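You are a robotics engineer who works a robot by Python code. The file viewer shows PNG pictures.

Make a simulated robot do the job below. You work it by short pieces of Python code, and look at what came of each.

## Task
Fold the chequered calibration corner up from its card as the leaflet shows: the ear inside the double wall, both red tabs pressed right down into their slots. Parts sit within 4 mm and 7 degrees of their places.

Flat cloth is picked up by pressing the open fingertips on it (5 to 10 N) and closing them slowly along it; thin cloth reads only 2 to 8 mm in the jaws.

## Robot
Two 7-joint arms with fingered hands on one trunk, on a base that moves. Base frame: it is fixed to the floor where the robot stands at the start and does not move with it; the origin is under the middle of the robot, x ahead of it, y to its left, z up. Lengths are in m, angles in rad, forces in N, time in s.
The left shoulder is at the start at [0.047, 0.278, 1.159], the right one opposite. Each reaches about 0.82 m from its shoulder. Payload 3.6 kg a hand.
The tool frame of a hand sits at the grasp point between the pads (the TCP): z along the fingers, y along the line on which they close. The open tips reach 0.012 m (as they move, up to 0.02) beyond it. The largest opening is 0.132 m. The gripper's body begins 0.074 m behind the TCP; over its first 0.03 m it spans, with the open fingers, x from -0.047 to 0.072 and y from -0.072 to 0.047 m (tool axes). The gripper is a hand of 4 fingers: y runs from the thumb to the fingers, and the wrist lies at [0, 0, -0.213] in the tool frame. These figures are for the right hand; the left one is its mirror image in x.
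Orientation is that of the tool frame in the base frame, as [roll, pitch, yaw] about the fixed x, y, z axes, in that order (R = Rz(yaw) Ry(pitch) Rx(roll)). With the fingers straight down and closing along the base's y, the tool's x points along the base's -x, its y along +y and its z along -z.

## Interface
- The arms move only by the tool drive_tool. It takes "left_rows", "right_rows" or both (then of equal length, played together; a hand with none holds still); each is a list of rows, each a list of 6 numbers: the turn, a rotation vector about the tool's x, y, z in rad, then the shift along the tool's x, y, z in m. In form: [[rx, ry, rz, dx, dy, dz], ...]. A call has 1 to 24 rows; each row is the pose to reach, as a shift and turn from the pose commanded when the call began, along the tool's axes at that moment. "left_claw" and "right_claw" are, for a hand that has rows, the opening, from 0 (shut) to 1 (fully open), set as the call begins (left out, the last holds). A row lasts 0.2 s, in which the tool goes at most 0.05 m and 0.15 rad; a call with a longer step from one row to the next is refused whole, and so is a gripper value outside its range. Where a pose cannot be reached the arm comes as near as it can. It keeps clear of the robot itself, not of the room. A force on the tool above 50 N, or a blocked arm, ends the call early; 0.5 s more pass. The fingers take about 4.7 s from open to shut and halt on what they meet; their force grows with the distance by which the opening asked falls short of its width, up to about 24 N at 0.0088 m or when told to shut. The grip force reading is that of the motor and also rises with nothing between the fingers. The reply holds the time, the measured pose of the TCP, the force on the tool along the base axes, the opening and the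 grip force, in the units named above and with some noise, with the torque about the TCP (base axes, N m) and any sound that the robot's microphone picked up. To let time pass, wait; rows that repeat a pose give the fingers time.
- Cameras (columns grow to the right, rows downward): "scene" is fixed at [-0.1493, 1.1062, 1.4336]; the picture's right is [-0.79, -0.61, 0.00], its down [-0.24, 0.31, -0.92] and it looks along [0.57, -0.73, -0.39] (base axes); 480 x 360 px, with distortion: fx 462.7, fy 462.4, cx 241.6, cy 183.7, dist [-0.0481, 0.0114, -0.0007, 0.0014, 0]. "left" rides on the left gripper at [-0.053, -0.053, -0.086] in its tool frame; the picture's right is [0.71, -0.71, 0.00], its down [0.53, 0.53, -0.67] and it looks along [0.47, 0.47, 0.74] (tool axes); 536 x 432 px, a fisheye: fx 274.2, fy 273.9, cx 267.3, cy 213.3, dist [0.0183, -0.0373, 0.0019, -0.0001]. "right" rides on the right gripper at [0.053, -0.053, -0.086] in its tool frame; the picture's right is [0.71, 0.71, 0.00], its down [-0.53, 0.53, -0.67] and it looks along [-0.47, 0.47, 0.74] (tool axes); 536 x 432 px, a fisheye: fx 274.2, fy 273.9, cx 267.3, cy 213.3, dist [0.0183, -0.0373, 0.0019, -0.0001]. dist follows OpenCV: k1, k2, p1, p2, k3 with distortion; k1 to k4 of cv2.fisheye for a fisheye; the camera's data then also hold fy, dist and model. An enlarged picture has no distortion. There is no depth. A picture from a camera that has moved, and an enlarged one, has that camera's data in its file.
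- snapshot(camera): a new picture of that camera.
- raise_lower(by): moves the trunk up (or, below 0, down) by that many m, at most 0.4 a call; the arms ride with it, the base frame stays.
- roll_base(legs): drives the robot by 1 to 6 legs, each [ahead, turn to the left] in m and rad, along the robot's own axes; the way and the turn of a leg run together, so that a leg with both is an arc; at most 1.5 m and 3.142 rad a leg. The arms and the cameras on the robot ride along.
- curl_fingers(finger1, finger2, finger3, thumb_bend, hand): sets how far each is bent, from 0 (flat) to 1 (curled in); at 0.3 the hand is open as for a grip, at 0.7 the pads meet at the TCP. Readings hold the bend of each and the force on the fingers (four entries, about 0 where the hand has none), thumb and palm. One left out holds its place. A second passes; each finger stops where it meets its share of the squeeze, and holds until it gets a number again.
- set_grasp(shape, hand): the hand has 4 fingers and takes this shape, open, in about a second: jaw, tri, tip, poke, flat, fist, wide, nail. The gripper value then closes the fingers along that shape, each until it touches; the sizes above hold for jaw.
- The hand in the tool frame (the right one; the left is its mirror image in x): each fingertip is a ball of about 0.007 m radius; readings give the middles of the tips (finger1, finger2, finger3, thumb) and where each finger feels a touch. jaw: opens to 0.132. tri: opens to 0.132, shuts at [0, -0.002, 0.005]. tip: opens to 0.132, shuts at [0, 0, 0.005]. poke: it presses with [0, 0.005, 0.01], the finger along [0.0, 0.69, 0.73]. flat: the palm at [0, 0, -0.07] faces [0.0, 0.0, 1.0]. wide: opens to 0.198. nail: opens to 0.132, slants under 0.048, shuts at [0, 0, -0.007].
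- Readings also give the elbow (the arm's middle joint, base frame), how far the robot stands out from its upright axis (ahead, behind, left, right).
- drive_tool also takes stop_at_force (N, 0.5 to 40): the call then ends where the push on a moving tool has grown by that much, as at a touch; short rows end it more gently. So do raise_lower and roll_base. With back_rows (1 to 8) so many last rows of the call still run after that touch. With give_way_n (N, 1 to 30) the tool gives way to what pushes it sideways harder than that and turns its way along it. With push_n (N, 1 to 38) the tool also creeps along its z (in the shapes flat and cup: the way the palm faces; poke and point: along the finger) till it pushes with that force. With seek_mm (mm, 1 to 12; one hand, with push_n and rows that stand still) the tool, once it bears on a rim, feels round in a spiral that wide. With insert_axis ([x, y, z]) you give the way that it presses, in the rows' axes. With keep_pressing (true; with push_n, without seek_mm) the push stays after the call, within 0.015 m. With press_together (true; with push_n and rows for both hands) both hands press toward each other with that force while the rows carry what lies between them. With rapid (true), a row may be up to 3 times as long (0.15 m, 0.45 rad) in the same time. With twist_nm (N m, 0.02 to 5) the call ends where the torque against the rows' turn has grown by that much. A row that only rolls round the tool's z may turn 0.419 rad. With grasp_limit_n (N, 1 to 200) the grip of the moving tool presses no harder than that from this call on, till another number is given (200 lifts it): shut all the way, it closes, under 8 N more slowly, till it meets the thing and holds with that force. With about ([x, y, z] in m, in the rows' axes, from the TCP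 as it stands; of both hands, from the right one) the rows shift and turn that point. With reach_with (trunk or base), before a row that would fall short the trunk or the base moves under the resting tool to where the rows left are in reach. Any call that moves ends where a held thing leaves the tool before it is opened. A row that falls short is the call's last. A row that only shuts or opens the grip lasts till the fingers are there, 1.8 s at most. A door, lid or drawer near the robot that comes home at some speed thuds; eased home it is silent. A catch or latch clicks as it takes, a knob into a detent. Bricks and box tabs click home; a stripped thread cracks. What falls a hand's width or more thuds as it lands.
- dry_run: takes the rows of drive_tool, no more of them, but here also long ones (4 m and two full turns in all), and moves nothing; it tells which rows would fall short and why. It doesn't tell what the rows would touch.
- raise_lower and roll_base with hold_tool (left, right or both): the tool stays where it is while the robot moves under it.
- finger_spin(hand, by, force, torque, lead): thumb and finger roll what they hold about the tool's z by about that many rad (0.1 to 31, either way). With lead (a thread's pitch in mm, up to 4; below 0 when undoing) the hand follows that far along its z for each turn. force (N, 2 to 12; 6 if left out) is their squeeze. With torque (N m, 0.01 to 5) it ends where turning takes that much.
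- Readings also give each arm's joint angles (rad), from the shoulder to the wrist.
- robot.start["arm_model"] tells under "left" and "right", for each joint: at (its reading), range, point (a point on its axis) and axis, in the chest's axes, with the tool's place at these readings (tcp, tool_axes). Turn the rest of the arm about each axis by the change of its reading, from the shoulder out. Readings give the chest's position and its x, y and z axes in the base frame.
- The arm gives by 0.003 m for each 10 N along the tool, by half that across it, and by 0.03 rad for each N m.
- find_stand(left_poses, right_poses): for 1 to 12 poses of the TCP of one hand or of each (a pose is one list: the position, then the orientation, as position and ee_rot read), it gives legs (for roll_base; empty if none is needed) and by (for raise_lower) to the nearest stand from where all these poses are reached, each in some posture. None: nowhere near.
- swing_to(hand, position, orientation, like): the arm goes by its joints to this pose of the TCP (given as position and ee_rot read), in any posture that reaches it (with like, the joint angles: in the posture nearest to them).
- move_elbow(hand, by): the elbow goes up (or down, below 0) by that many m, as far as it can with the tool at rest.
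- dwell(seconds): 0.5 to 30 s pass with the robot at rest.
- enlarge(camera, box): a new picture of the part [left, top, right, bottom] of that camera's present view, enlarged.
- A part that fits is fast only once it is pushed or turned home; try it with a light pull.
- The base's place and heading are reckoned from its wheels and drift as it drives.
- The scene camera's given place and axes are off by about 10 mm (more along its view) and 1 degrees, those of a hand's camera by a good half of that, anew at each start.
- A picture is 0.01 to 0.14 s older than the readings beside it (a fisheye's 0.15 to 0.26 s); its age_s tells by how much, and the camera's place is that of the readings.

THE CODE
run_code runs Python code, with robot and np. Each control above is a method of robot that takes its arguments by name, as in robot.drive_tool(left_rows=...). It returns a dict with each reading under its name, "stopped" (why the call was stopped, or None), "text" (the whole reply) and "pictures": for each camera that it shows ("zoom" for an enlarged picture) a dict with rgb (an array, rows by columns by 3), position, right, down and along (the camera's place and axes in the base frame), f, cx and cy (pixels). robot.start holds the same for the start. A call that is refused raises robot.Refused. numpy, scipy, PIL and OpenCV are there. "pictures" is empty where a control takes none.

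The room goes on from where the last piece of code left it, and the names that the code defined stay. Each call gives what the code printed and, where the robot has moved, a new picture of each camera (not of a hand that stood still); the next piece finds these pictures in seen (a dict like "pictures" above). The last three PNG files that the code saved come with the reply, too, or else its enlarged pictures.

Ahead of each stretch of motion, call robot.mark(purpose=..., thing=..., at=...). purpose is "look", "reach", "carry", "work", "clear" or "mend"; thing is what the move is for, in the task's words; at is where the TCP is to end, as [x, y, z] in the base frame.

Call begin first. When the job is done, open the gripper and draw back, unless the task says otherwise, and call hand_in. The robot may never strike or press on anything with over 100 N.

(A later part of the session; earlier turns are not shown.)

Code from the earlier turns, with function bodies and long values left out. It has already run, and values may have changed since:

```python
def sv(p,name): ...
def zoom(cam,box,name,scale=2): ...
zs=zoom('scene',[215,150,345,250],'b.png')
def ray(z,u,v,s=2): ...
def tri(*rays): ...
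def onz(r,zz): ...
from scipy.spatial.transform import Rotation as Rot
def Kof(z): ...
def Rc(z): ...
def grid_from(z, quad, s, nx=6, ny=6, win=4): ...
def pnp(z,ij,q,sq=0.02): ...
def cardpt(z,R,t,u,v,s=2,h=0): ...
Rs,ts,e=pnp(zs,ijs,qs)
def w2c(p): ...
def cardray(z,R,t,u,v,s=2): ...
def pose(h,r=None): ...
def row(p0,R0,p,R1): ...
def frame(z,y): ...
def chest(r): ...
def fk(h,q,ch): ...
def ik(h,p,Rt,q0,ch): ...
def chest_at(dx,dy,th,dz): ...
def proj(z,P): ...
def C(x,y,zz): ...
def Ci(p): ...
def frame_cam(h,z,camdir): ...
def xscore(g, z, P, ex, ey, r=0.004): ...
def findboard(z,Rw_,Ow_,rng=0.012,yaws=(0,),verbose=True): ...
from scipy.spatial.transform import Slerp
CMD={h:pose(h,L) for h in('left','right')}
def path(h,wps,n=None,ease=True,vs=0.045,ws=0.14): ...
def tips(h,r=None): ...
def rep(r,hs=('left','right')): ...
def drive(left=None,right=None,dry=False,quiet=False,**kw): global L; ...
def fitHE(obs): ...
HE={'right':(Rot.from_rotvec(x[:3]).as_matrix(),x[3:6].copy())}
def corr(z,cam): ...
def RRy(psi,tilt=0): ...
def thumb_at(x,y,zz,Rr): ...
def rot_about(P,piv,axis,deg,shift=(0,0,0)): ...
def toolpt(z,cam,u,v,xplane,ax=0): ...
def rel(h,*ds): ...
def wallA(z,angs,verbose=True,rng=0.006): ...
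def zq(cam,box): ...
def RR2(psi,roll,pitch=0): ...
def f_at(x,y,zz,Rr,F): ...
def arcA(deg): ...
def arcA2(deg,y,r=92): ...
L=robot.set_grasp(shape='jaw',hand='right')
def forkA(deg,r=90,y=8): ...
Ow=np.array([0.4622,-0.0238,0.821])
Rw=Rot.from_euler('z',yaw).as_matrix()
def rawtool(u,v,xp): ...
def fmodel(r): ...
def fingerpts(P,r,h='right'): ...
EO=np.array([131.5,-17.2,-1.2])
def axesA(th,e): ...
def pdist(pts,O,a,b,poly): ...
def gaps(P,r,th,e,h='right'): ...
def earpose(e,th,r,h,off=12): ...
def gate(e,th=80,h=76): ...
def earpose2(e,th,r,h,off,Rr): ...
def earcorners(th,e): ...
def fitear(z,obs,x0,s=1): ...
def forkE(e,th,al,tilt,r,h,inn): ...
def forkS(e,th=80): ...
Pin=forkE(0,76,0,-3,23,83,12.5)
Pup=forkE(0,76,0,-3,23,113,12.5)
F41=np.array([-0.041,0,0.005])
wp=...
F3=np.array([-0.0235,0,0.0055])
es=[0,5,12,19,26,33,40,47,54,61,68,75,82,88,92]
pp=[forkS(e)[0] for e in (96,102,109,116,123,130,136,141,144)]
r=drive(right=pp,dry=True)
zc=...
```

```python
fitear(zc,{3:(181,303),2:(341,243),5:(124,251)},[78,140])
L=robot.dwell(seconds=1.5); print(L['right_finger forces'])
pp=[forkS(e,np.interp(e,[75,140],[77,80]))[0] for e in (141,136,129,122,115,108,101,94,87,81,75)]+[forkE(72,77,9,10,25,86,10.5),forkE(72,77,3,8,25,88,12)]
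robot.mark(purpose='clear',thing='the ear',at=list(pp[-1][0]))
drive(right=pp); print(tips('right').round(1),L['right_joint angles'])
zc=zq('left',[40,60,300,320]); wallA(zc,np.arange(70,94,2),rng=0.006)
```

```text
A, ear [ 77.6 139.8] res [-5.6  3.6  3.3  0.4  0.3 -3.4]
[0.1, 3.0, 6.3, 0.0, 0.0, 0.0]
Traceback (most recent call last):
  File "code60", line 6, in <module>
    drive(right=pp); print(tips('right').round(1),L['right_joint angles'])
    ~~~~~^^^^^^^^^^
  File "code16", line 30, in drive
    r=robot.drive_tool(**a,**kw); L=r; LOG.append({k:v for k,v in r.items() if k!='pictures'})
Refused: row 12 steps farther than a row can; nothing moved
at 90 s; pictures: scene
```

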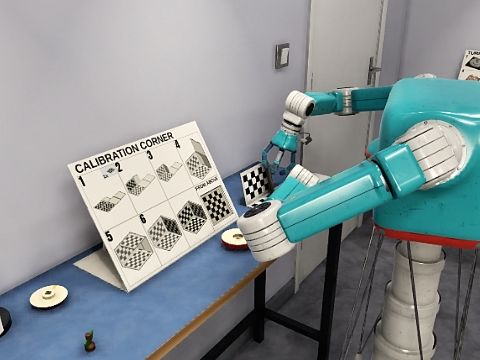

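```python
pp=path('right',pp,n=15)
drive(right=pp); print(tips('right').round(1),L['right_joint angles'])
zc=zq('left',[40,60,300,320]); wallA(zc,np.arange(70,94,2),rng=0.006)
```

```text
left_still pressing with : 14
left_touch : [None, None, [0.016, -0.0046, 0.009], None]
right joints allow a turn about the tool's z of : [2.094, -3.84]
left tcp(card) [  6.1 105.2  18.6] F [-0.2, 0.3, 14.4] M [0.08, -0.03, -0.03] ff [0.1, 0.0, 14.5, 0.0, 0.1, 0.1] w 0.0082
right tcp(card) [131.8 -37.3  90.3] F [-0.8, 0.1, -0.4] M [0.01, -0.02, 0.0] ff [0.0, 0.0, 0.0, 0.1, 0.1, 0.1] w 0.0363
[[135.6 -59.7  80.5]
 [107.1 -42.8  90. ]
 [125.5 -12.6  89.5]
 [153.1 -30.2  80.3]] [1.138, 0.881, -0.956, 1.611, -1.473, 1.649, 0.939]
wallA n 13 err 0.12 coarse 74 angle 74.3 ydir [0.0145 0.9999 0.0023] hinge [129.   -1.2  -0.4] edge [157.   -1.8  99. ]
at 93 s; pictures: scene, right, 181_zoom.png
```

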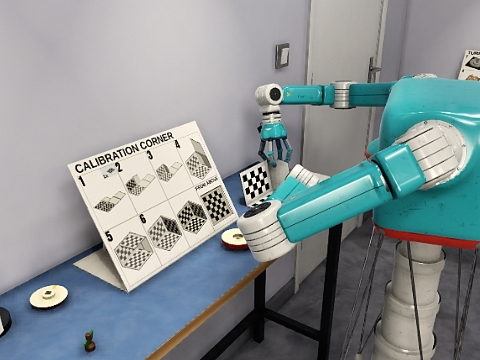

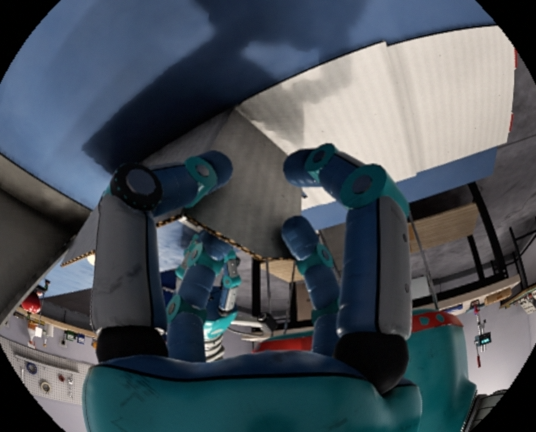

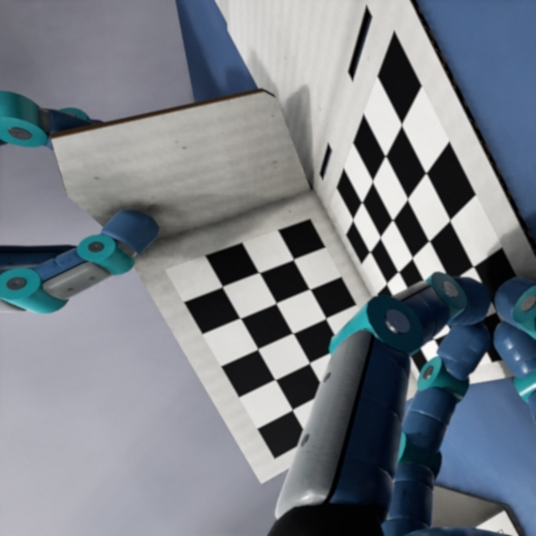

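```python
fitear(zc,{3:(51,137),4:(68,197),2:(265,91),1:(275,95)},[75,72])
o=findboard(zq('left',[100,0,380,260]),Rw,Ow,rng=0.008,yaws=(-0.02,0,0.02))
def oldC(x,y,zz): return np.array([0.4606,0.019,0.821])+Rot.from_euler('z',0.0513).as_matrix()@np.array([x,y,zz])/1000
lf0,lf1=Ci(oldC(99,167,-3)),Ci(oldC(250,167,261)); print(lf0,lf1,Ci(oldC(60,-262,0)))
def leafgap(P,h='left'):
    u=(lf1-lf0)/np.linalg.norm(lf1-lf0); out=[]
    for zt,rad in((-35,55),(-80,47),(-110,40),(-140,35),(-165,45),(-213,58)):
        q=Ci(P[0]+P[1]@[0,0,zt/1000])-lf0
        out.append(np.linalg.norm(q-np.clip(q@u,0,304)*u-np.array([0,max(0,q[1]),0]))-rad)
    return np.round(out)
def RLP(th,tilt=38,lean=6):
    zt=np.array([np.sin(np.radians(lean)),-np.sin(np.radians(tilt)),-np.cos(np.radians(tilt))])
    return Rw@frame_cam('left',zt,-axesA(th,0)[1])
def leftP(th,h=84,y=110):
    u=axesA(th,0)[0]; Rr=RLP(th); return f_at(*(np.array([131.5,y,-1.2])+h*u),Rr,np.array([0,0,0.005]))
for P,r_ in((leftP(75),11.7),(leftP(75),26),(leftP(75,132),26),(leftP(90),11.7)):
    q,e1,e2=ik('left',*P,L['left_joint angles'],chest(L))
    F=np.vstack(fingerpts(P,r_,'left')); F=F[F[:,0]<134]
    print(leafgap(P),q.round(2),round(e1,4),gaps(P,r_,75,72,'left')[1].round(1),'sweep',(np.hypot(F[:,1]+14,F[:,2]-101.5)-104-8).min().round(1))
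RB=60
def RBt(tau): return RR2(-45,tau)
def pushpose(y,zz,tau,r=None,x=60):
    r=r or RB; Rr=RBt(tau); return f_at(x,y,zz,Rr,np.array([-r/2,-r/2,5])/1000)
print(np.array([f[0] for f in fingerpts(pushpose(-230,-12,35),60)]).round(1))
q=L['right_joint angles']
for a in ((-235,-12,35),(-200,90,35),(-130,165,32),(-28,195,25),(36,166,14),(52,111,0),(-6,38,0)):
    q,e1,e2=ik('right',*pushpose(*a),q,chest(L)); print(a,q.round(2),round(e1,4),round(e2,3))
```

```text
A, ear [75.1 73.4] res [ 1.6  0.4  2.8 -3.4 -1.8 -0.5  0.3  1.8]
n 15 err 0.04 [ 0.0718 -0.0673  1.5829] [ 0.4621 -0.0235  0.8217]
[ 96.7707 211.144   -3.    ] [247.7571 213.1713 261.    ] [  63.5339 -218.3409    0.    ]
[23. 13. 17. 28. 29. 39.] [ 1.25  0.35 -1.02  1.24 -1.57  1.12 -2.98] 0.0053 [-0.4 -0.4 -0.4 -0.4] sweep 8.7
[23. 13. 17. 28. 29. 39.] [ 1.25  0.35 -1.02  1.24 -1.57  1.12 -2.98] 0.0053 [9.3 9.3 9.3 9.3] sweep -2.4
[26. 21. 28. 40. 41. 51.] [ 1.31  0.33 -0.92  1.19 -1.57  1.22 -2.98] 0.0053 [32.8 40.7 19.8 13.6] sweep 25.9
[29. 26. 35. 48. 49. 59.] [ 1.28  0.45 -1.13  1.42 -1.57  1.02 -2.98] 0.0085 [22.6  6.7  2.5 19.9] sweep 5.8
[[ 102.4 -299.5  -60.7]
 [  17.6 -299.5  -60.7]
 [  17.6 -230.   -12. ]
 [ 102.4 -230.   -12. ]]
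(-235, -12, 35) [-0.18  1.12 -0.01  1.85 -1.48  1.24 -0.44] 0.0 0.0
(-200, 90, 35) [-0.13  1.26  0.12  2.05 -1.37  1.3  -0.18] 0.0 0.0
(-130, 165, 32) [ 0.23  1.33 -0.02  2.2  -1.35  1.38  0.2 ] 0.0 0.0
(-28, 195, 25) [ 0.79  1.07 -0.37  2.22 -1.52  1.62  0.63] 0.0 0.0
(36, 166, 14) [ 1.03  0.83 -0.64  2.11 -1.67  1.78  0.81] 0.0 0.0
(52, 111, 0) [ 1.12  0.69 -0.85  1.97 -1.77  1.9   0.85] 0.0 0.0
(-6, 38, 0) [ 0.91  0.84 -0.9   2.06 -1.9   1.76  0.74] 0.0 0.0
at 93 s; pictures: 183_zoom.png
```

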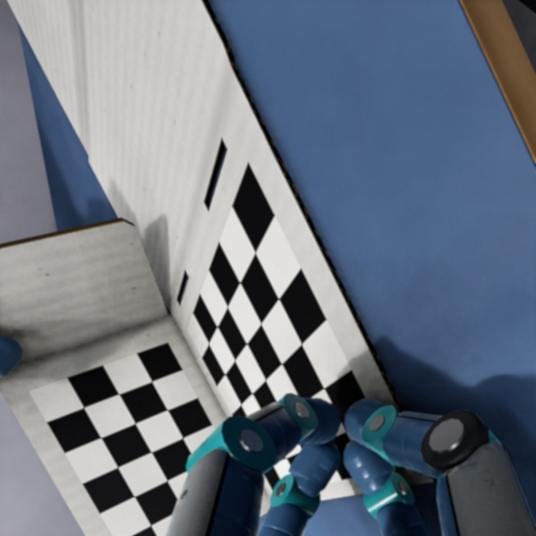

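```python
Ow=np.array([0.4620,-0.0237,0.821]); yaw=np.radians(1.58); Rw=Rot.from_euler('z',yaw).as_matrix()
lf0,lf1=Ci(oldC(99,167,-3)),Ci(oldC(250,167,261))
def RLP(th,tilt=38,lean=6):
    zt=np.array([np.sin(np.radians(lean)),-np.sin(np.radians(tilt)),-np.cos(np.radians(tilt))])
    c=np.cross(zt,axesA(th,0)[1]); c*=np.sign(c[2])
    return Rw@frame_cam('left',zt,c)
q,e1,e2=ik('left',*leftP(75),L['left_joint angles'],chest(L)); print(q,e1)
CMD['left']=pose('left',L); CMD['right']=pose('right',L)
Pup=leftP(75,132); sl=Slerp([0,1],Rot.from_matrix([CMD['left'][1],Pup[1]]))
pl=path('left',[(C(8,108,42),sl(0.08).as_matrix()),(C(45,116,105),sl(0.45).as_matrix()),(C(105,118,138),sl(0.8).as_matrix()),Pup],n=20)
c0=Ci(CMD['right'][0])
pr=path('right',[(C(c0[0]+7,c0[1]-3,c0[2]+32),CMD['right'][1]),(C(118,-90,135),RR2(-22,12,9)),pushpose(-215,75,30),pushpose(-243,25,35)],n=20)
print([gaps(P,r_,75,73).min().round(0) for P,r_ in zip(pr,np.clip(24+np.arange(1,21)*2.8,0,60))])
print([gaps(P,r_,75,73,'left').min().round(0) for P,r_ in zip(pl,np.clip(11+np.arange(1,21)*2.8,0,26))],min(leafgap(P).min() for P in pl))
r=drive(pl,pr,dry=True)
```

```text
[ 1.1787  0.2543 -0.8221  1.1375 -1.6759  1.2689 -1.5436] 3.66429345894746e-05
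[np.float64(3.0), np.float64(6.0), np.float64(15.0), np.float64(20.0), np.float64(25.0), np.float64(35.0), np.float64(39.0), np.float64(46.0), np.float64(59.0), np.float64(76.0), np.float64(95.0), np.float64(114.0), np.float64(134.0), np.float64(149.0), np.float64(163.0), np.float64(175.0), np.float64(182.0), np.float64(189.0), np.float64(195.0), np.float64(200.0)]
[np.float64(107.0), np.float64(106.0), np.float64(103.0), np.float64(98.0), np.float64(93.0), np.float64(89.0), np.float64(85.0), np.float64(82.0), np.float64(79.0), np.float64(71.0), np.float64(63.0), np.float64(54.0), np.float64(47.0), np.float64(40.0), np.float64(36.0), np.float64(24.0), np.float64(16.0), np.float64(13.0), np.float64(15.0), np.float64(14.0)] 21.0
every row is in reach
left fingertips at the last pose, as now bent (base frame): [[0.634, 0.088, 0.942], [0.631, 0.1, 0.933], [0.617, 0.095, 0.933], [0.619, 0.084, 0.943]]
right fingertips at the last pose, as now bent (base frame): [[0.546, -0.314, 0.813], [0.512, -0.315, 0.811], [0.511, -0.286, 0.832], [0.546, -0.285, 0.832]]
at 93 s; pictures: scene
```

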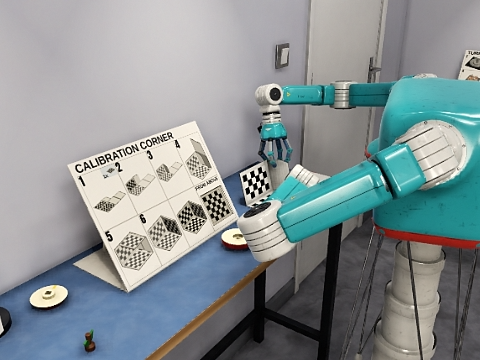

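```python
robot.mark(purpose='reach',thing='tab end of the double wall; top corner of the chequered wall',at=list(pr[-1][0]))
drive(pl,pr,left_claw=0.29,right_claw=0.80)
print(tips('left').round(1),tips('right').round(1))
zc=zq('left',[100,0,440,300]); o=findboard(zc,Rw,Ow,rng=0.008,yaws=(-0.02,0,0.02)); wallA(zc,np.arange(70,80,2))
zr5=corr(zoom('right',[130,90,400,330],'a.png',2),'right')
```

```text
left joints allow a turn about the tool's z of : [1.396, -4.538]
right joints allow a turn about the tool's z of : [3.84, -2.443]
left tcp(card) [165.4 113.8 122.5] F [0.5, 0.2, 0.1] M [0.03, -0.04, 0.01] ff [0.1, 0.1, 0.1, 0.1, 0.0, 0.0] w 0.0382
right tcp(card) [  58.2 -281.4    4. ] F [0.3, 0.6, 0.4] M [-0.03, 0.01, -0.03] ff [0.1, 0.0, 0.1, 0.0, 0.0, 0.1] w 0.1035
[[186.8 100.1 128.1]
 [180.7 128.6 106.4]
 [145.2 121.8 107.8]
 [151.   93.4 130.1]] [[  99.5 -313.2  -24.1]
 [  16.7 -312.6  -24. ]
 [  16.3 -244.    24.2]
 [  99.6 -244.5   23.5]]
n 10 err 0.04 [0.3337 0.1313 0.764 ] [ 0.458  -0.014   0.8233]
few 2 78.0
at 98 s; pictures: scene, right, left, a.png
```

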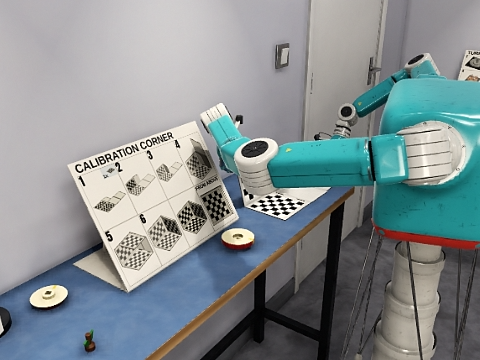

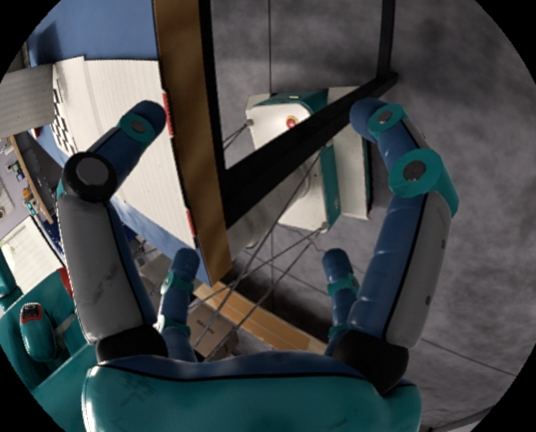

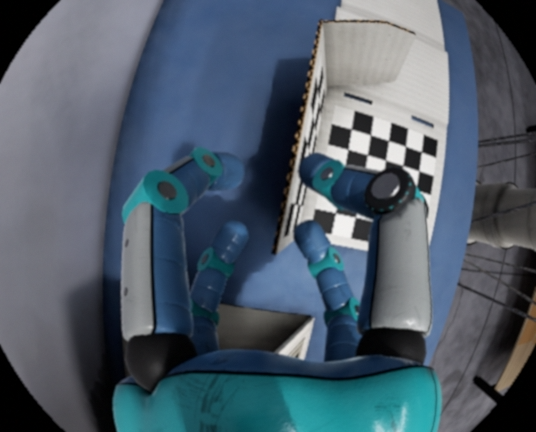

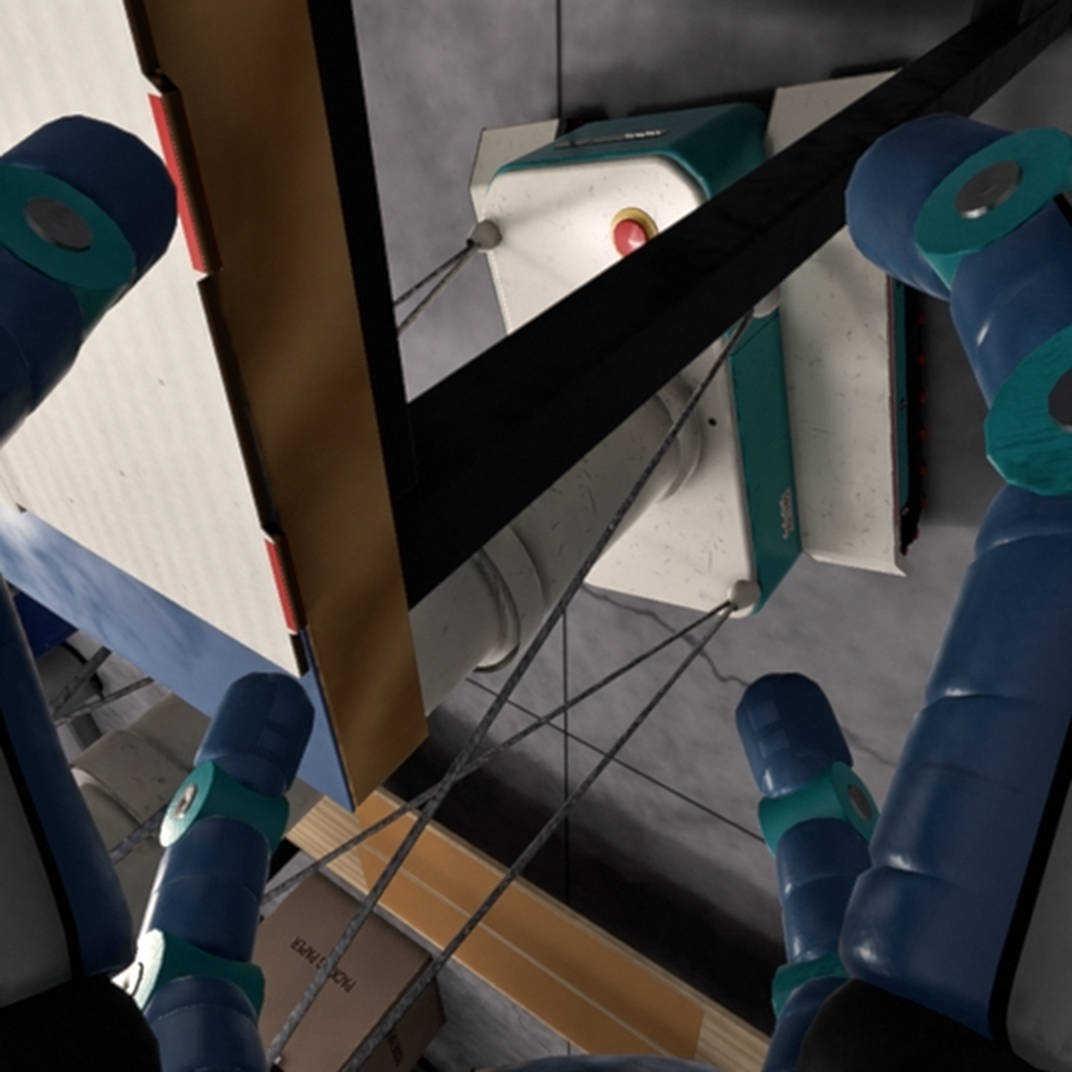

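```python
R00=Rot.from_euler('z',0.0513).as_matrix(); O00=np.array([0.4606,0.019,0.821])
dRs=Rc(zs).T@R00@Rs.T; HE['scene']=(dRs,Rc(zs).T@(O00-zs['position'])-dRs@ts)
z6=zq('scene',[235,180,315,235]); o=findboard(z6,Rw,Ow,rng=0.014,yaws=(-0.02,0,0.02))
for nm,uv in(('tab2 far',(166,92)),('tab2 near',(206,272)),('tab1 far',(274,538)),('tab1 near',(297,632)),('corner',(297,675))): print(nm,Ci(onz(ray(zr5,*uv),0.821)).round(1))
for uv in ((355,812),(305,640),(256,440)): print('table edge',Ci(onz(ray(zr5,*uv),0.8185)).round(1))
z7=corr(zoom('right',[20,20,220,200],'a.png',2),'right'); o=findboard(z7,Rw,Ow,rng=0.014,yaws=(-0.02,0,0.02))
z8=corr(zoom('left',[270,0,490,270],'b.png',2),'left'); o=findboard(z8,Rw,C(0,6,0),rng=0.012,yaws=(-0.02,0,0.02))
```

```text
n 25 err 0.06 [-0.0345 -0.021   0.7897] [ 0.4599 -0.0125  0.8204]
tab2 far [ 103.3 -222.3    0. ]
tab2 near [  78.9 -220.8    0. ]
tab1 far [  27.9 -220.4    0. ]
tab1 near [   2.7 -219.9    0. ]
corner [ -13.1 -215.9    0. ]
table edge [ -64.6 -220.6   -2.5]
table edge [  -3.  -218.2   -2.5]
table edge [  47.3 -218.9   -2.5]
n 7 err 0.17 [0.0189 1.2542 0.5017] [ 0.4573 -0.0103  0.8218]
n 10 err 0.06 [0.6764 0.3862 0.702 ] [ 0.4578 -0.014   0.8228]
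at 98 s; pictures: a.png, b.png
```

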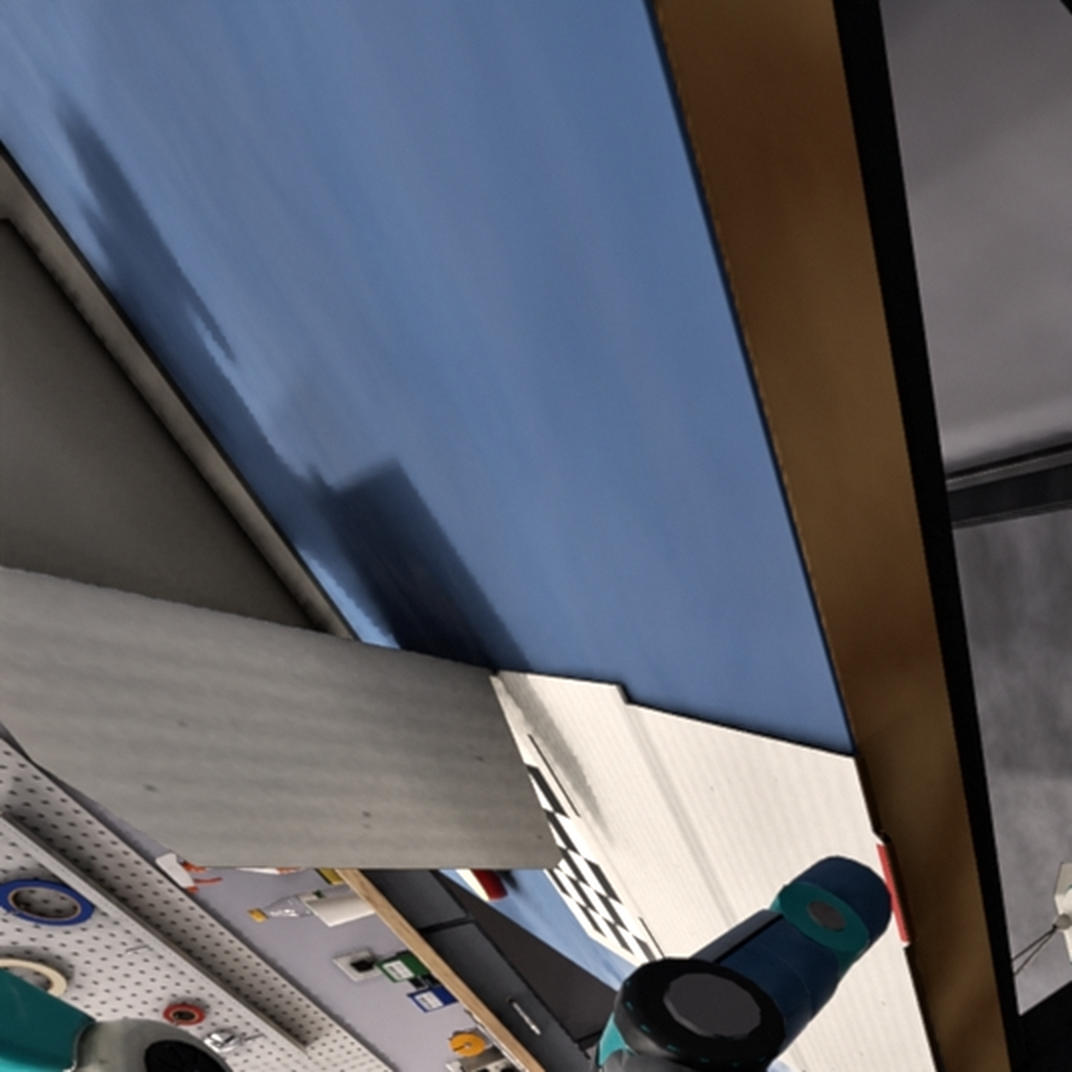

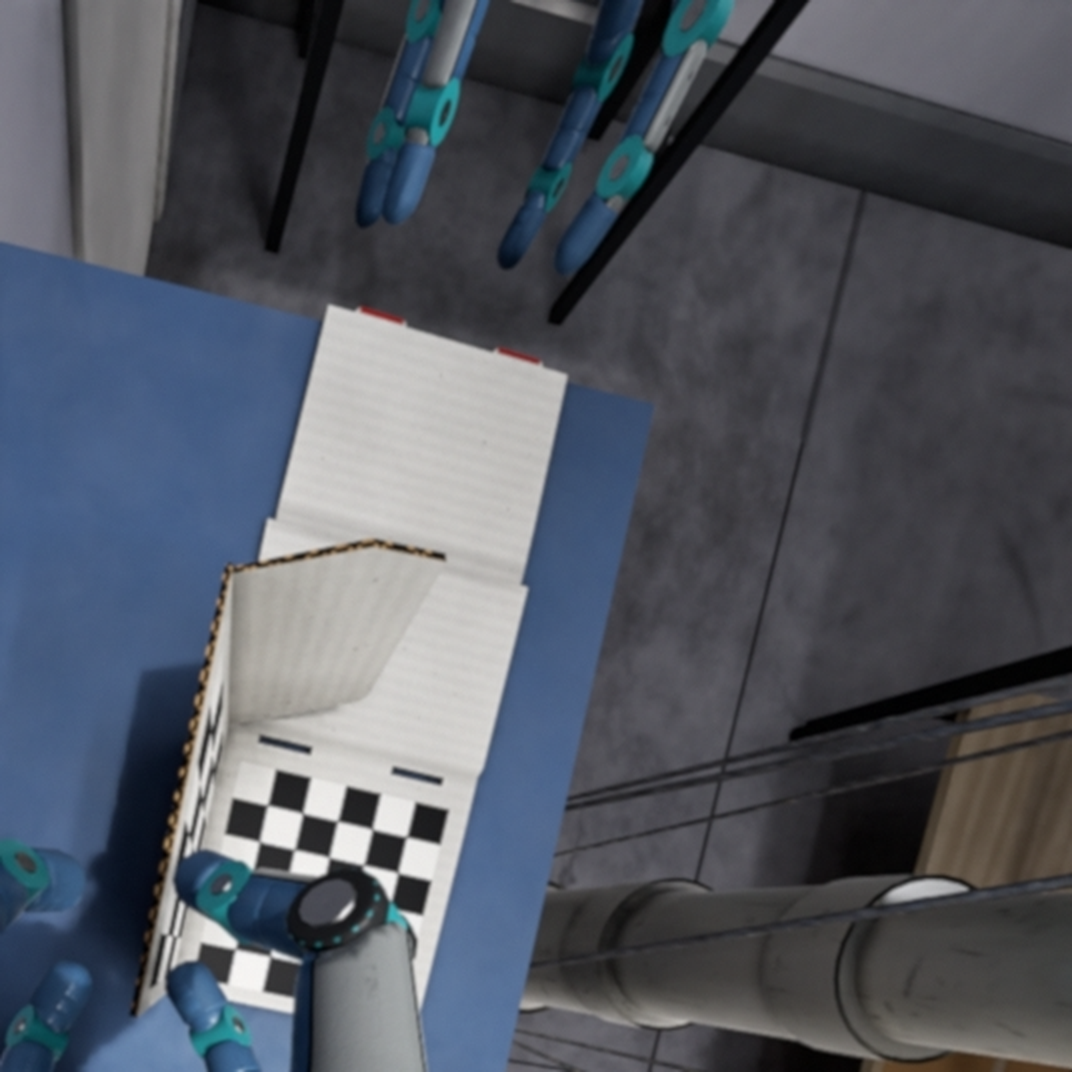

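```python
Ow=np.array([0.4585,-0.0135,0.821]); yaw=np.radians(0.75); Rw=Rot.from_euler('z',yaw).as_matrix()
lf0,lf1=Ci(oldC(99,167,-3)),Ci(oldC(250,167,261))
u=axesA(75,0)[0]
print(proj(z8,[C(*(EO+103.2*u)),C(*(EO+103.2*u+[0,145,0]))])*2, leafgap(leftP(75,84,108)))
CMD['left']=(pose('left',L)[0],CMD['left'][1])
pl=path('left',[leftP(75,110,109),leftP(75,84,108)],n=7)
robot.mark(purpose='reach',thing='top corner of the chequered wall',at=list(pl[-1][0]))
drive(pl,left_claw=0.2); print(tips('left').round(1))
zoom('left',[170,100,370,300],'b.png',1);
```

```text
[[ 227.8698  567.8236]
 [ 132.5665 1015.5006]] [19.  9. 14. 26. 27. 37.]
left joints allow a turn about the tool's z of : [1.396, -4.538]
left tcp(card) [151.6 111.4  81.7] F [-0.4, -0.4, 0.4] M [0.04, 0.0, 0.01] ff [0.0, 0.0, 0.1, 0.0, 0.0, 0.1] w 0.027
right tcp(card) [  65.6 -290.9    3.9] F [0.4, -0.2, 0.2] M [0.0, -0.03, -0.03] ff [0.1, 0.0, 0.1, 0.0, 0.0, 0.0] w 0.1035
[[168.  101.1  86.6]
 [163.3 122.1  68. ]
 [135.9 116.9  69.8]
 [140.3  94.8  86.7]]
at 100 s; pictures: scene, left, b.png
```

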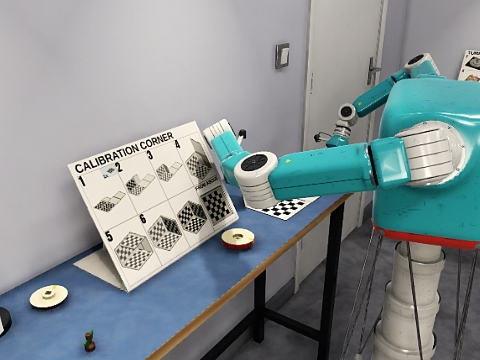

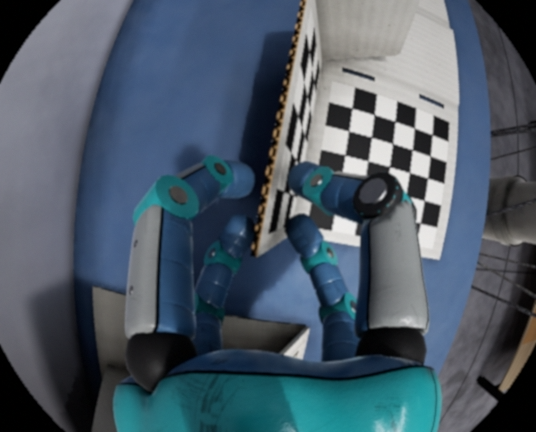

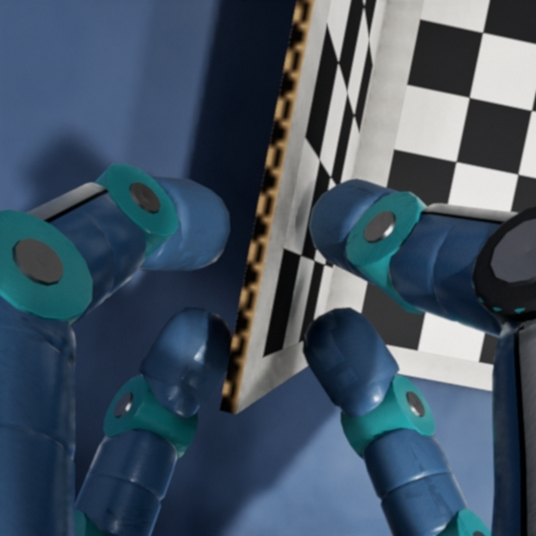

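```python
CMD['left']=(pose('left',L)[0],CMD['left'][1])
drive(rel('left',(0,0,0)),left_claw=0.0,grasp_limit_n=22); print(tips('left').round(1),L['left_finger_force'])
if sum(L['left_finger forces'])>8:
    robot.mark(purpose='carry',thing='card (slide its tab end past the table edge)',at=list(rel('left',(0,-13,0))[0][0]))
    drive(rel('left',(0,-1.5,0.3),(0,-4.5,0.4),(0,-8,0.4),(0,-11,0.4),(0,-13,0.2)))
z6=zq('scene',[235,180,315,235]); o=findboard(z6,Rw,C(0,-8,0),rng=0.014,yaws=(-0.03,0,0.03))
z8=corr(zoom('left',[280,20,490,270],'b.png',1),'left'); o=findboard(z8,Rw,C(0,-8,0),rng=0.012,yaws=(-0.03,0,0.03))
zr5=corr(zoom('right',[130,90,400,330],'a.png',2),'right')
```

```text
left_mean force : [-0.19, 0.01, 0.69]
left_touch : [[-0.0037, -0.0025, 0.004], [0.0013, 0.0043, 0.004], [0.0058, 0.0021, 0.0094], [-0.0026, -0.0055, 0.0045]]
right_mean force : [0.09, -0.02, -0.03]
left joints allow a turn about the tool's z of : [1.396, -4.538]
left tcp(card) [151.9 111.8  82.1] F [-0.3, 0.5, 1.3] M [0.01, 0.07, 0.04] ff [22.8, 21.7, 19.6, 0.1, 20.7, 0.1] w 0.0066
right tcp(card) [  65.4 -290.9    4. ] F [0.0, 0.0, 0.1] M [0.02, 0.02, -0.01] ff [0.0, 0.1, 0.1, 0.0, 0.0, 0.1] w 0.1035
[[157.8 106.4  82.4]
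 [155.9 114.5  76. ]
 [144.8 112.6  74.7]
 [148.1 105.   83. ]] 21.9
left_touch : [[-0.0043, -0.002, 0.0036], [0.0019, 0.0046, 0.0046], [0.0062, 0.0035, 0.0082], [-0.0017, -0.0047, 0.0046]]
left joints allow a turn about the tool's z of : [1.396, -4.538]
left tcp(card) [152.2  99.1  82.9] F [0.8, 0.6, 1.2] M [0.02, 0.01, -0.02] ff [22.8, 22.7, 19.2, 0.0, 21.8, 0.1] w 0.0066
right tcp(card) [  65.4 -290.8    4.1] F [-0.4, -0.3, 1.1] M [0.01, -0.02, -0.01] ff [0.0, 0.0, 0.0, 0.1, 0.0, 0.1] w 0.1035
n 5 err 0.52 [-131.961   -21.6121   53.6719] [ 0.4531 -0.013   0.8285]
n 6 err 0.00 [-0.     -0.      2.4689] [ 0.4604 -0.0212  0.821 ]
at 103 s; pictures: scene, left, b.png, a.png
```

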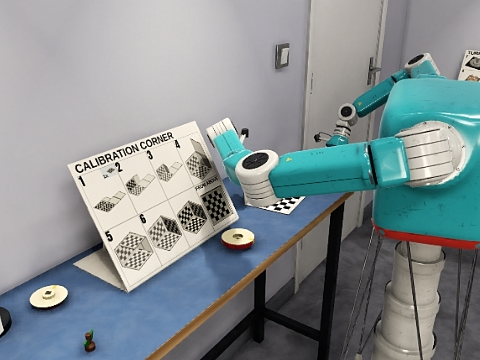

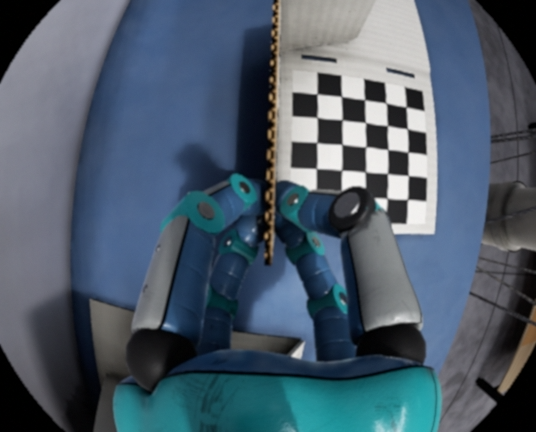

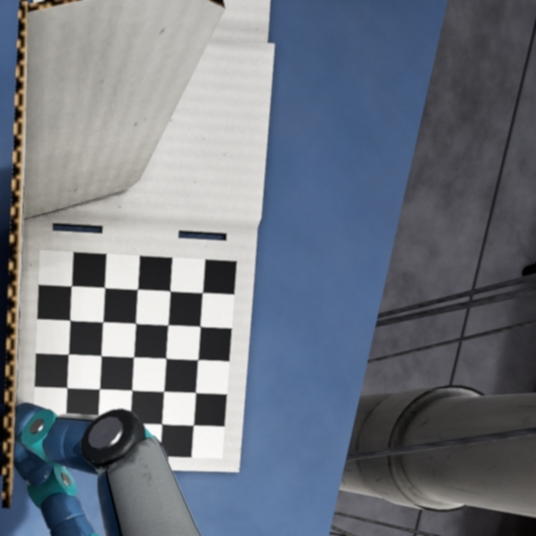

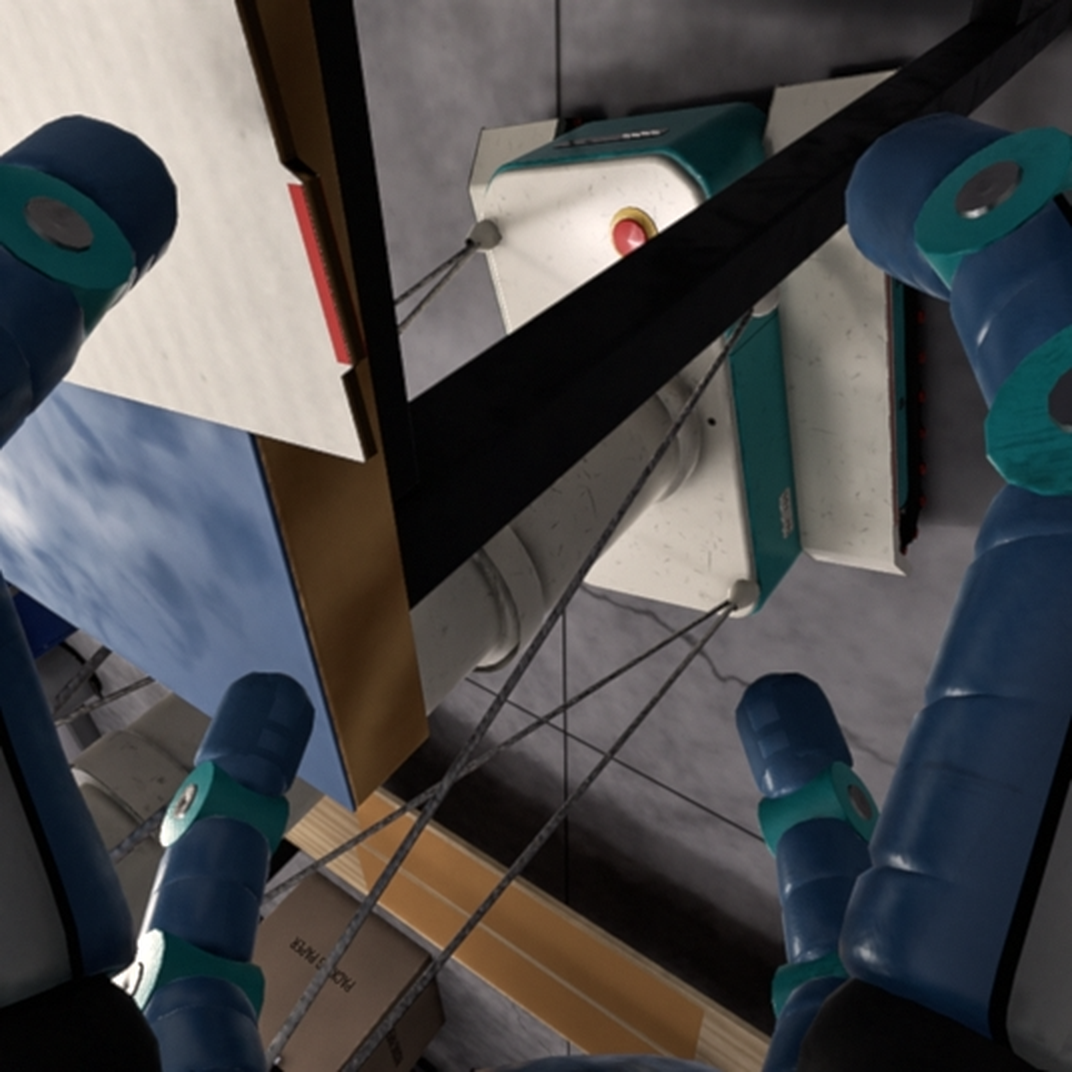

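```python
ij_,q_,e=grid_from(z8,{(0,0):(237,262),(6,0):(39,250),(0,6):(222,458),(6,4):(34,386)},1)
k=[n for n in range(25) if ij_[n][1]<=4]
R1,t1,e=pnp(z8,ij_[k],q_[k]); M=Rc(z8)@R1; O=z8['position']+Rc(z8)@t1
print(e,Rot.from_matrix(M).as_euler('xyz',degrees=True),O)
o=findboard(z6,M,O,rng=0.008)
Ow=np.array([O[0],O[1],0.821]); yaw=Rot.from_matrix(M).as_euler('xyz')[2]; Rw=Rot.from_euler('z',yaw).as_matrix()
print(tips('left').round(1), Rw.T@pose('left',L)[1]@np.array([-1,1,0])/2**.5)
z9=corr(zoom('left',[230,0,490,200],'b.png',2),'left')
```

```text
0.05779543886872694 [ 0.1287  0.1924 10.2263] [ 0.492  -0.0453  0.822 ]
n 9 err 0.15 [-0.1779 -0.0419 10.1731] [ 0.4911 -0.0427  0.8215]
[[144.1 103.6  83.2]
 [143.5 111.9  76.8]
 [132.8 110.7  75.8]
 [134.7 103.1  83. ]] [ 0.9987  0.0342 -0.0365]
at 103 s; pictures: b.png
```

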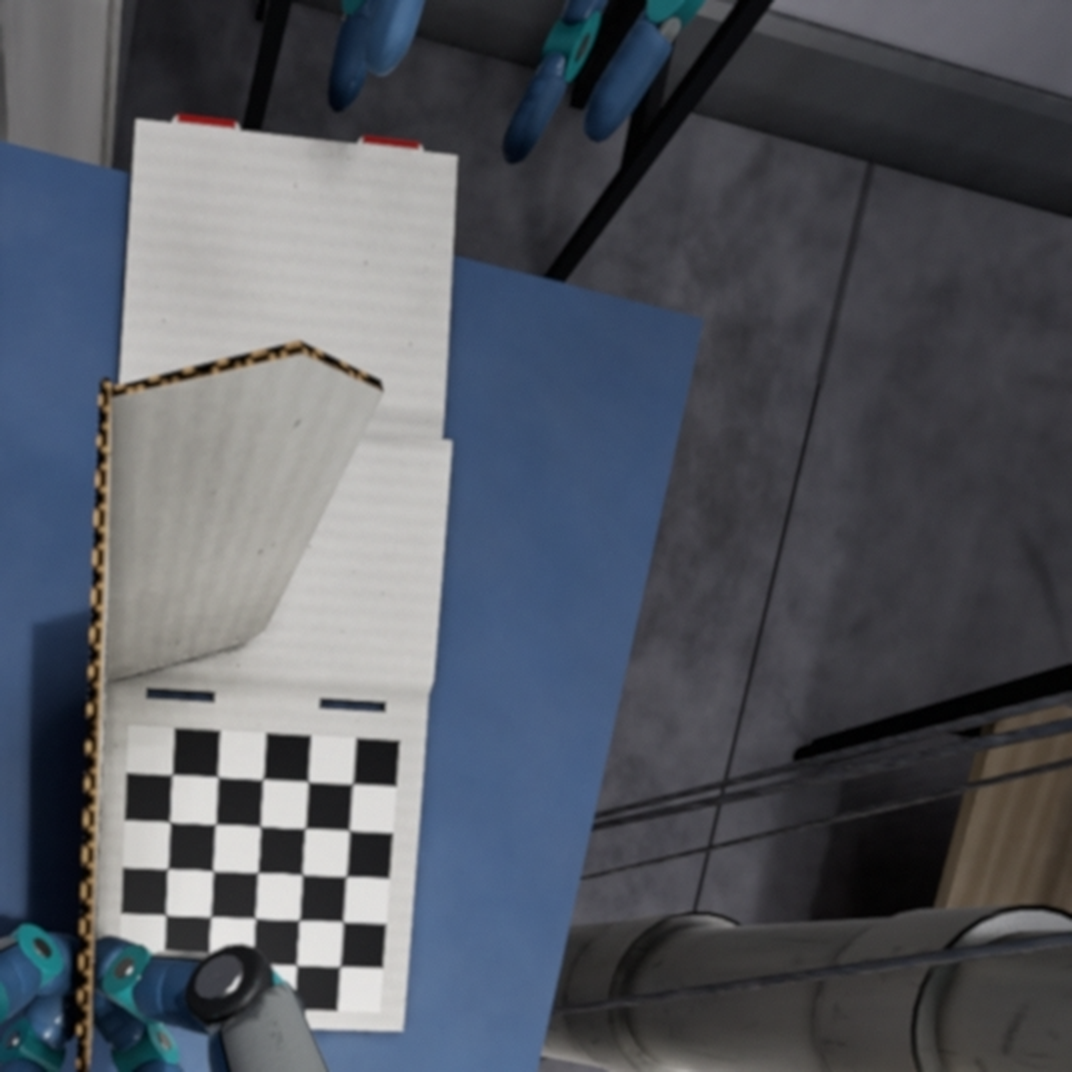

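```python
Ow=np.array([0.4917,-0.0442,0.821])
CMD['left']=(pose('left',L)[0],CMD['left'][1]); CMD['right']=(pose('right',L)[0],CMD['right'][1])
def leafgap(P):
    a,b=oldC(99,167,-3),oldC(250,167,261); u=(b-a)/np.linalg.norm(b-a); y=R00[:,1]; out=[]
    for zt,rad in((-35,55),(-80,47),(-110,40),(-140,35),(-165,45),(-213,58)):
        q=(P[0]+P[1]@[0,0,zt/1000]-a)*1000
        out.append(np.linalg.norm(q-np.clip(q@u,0,304)*u-max(0,q@y)*y)-rad)
    return np.round(out)
P0=CMD['left']; piv=C(131.5,0,-1.2); sh=np.array([-30,9,0.])
us=np.arange(1,9)/8; us=0.4*us+0.6*(3*us**2-2*us**3)
pl=[rot_about(P0,piv,[0,1,0],8*u,sh*u) for u in us]; print(leafgap(P0),leafgap(pl[-1]))
Ow=Ow+Rw@sh/1000
print('table edge',Ci(oldC(20,-262,0)),Ci(oldC(130,-262,0)))
pr=path('right',[pushpose(-248,12,35)],n=8)
r=drive(pl,pr,dry=True)
if 'every row is in reach' in r['text'] and leafgap(pl[-1]).min()>10:
    robot.mark(purpose='reach',thing='tab end of the double wall',at=list(pr[-1][0]))
    drive(pl,pr,quiet=True)
    robot.mark(purpose='work',thing='chequered wall (hold the card down by it)',at=list(pl[-1][0]))
    ax=[float(v) for v in CMD['left'][1].T@np.array([0,0,-1.])]
    drive(left=[CMD['left']]*3,push_n=12,insert_axis=ax,keep_pressing=True)
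    z8=corr(zoom('left',[280,20,490,270],'b.png',1),'left'); o=findboard(z8,Rw,Ow,rng=0.014,yaws=(-0.06,-0.03,0,0.03,0.06))
    zr5=corr(zoom('right',[100,60,400,330],'a.png',2),'right')
    print(tips('left').round(1))
```

```text
[30. 19. 21. 29. 27. 36.] [26. 17. 20. 29. 27. 31.]
table edge [  -2.7793 -203.7033    0.    ] [ 106.3322 -217.6557    0.    ]
every row is in reach
left fingertips at the last pose, as now bent (base frame): [[0.596, 0.087, 0.901], [0.593, 0.095, 0.895], [0.583, 0.093, 0.895], [0.586, 0.085, 0.903]]
right fingertips at the last pose, as now bent (base frame): [[0.618, -0.334, 0.786], [0.536, -0.349, 0.786], [0.524, -0.282, 0.834], [0.606, -0.267, 0.834]]
left_mean force : [1.61, 0.73, 8.83]
left_still pressing with : 12
left_touch : [[-0.0047, -0.0021, 0.0054], [0.0031, 0.0037, 0.0061], [0.0057, 0.0031, 0.0075], [-0.0024, -0.0051, 0.0036]]
right_mean force : [0.24, -0.05, 0.26]
left joints allow a turn about the tool's z of : [1.396, -5.411]
left tcp(card) [151.8 108.5  82.2] F [1.2, 1.0, 12.1] M [0.0, 0.04, -0.01] ff [23.5, 26.9, 26.2, 0.0, 21.2, 0.2] w 0.0067
right tcp(card) [  62.  -285.4   -7.3] F [0.7, 0.0, -0.4] M [0.03, -0.02, 0.03] ff [0.0, 0.1, 0.1, 0.0, 0.0, 0.0] w 0.1035
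n 21 err 0.07 [ 0.0896  0.1434 10.9687] [ 0.4647 -0.0431  0.8224]
[[156.8 102.2  81.9]
 [155.3 110.5  75.5]
 [145.1 109.6  76.2]
 [146.6 102.1  83.7]]
at 106 s; pictures: scene, right, left, b.png, a.png
```

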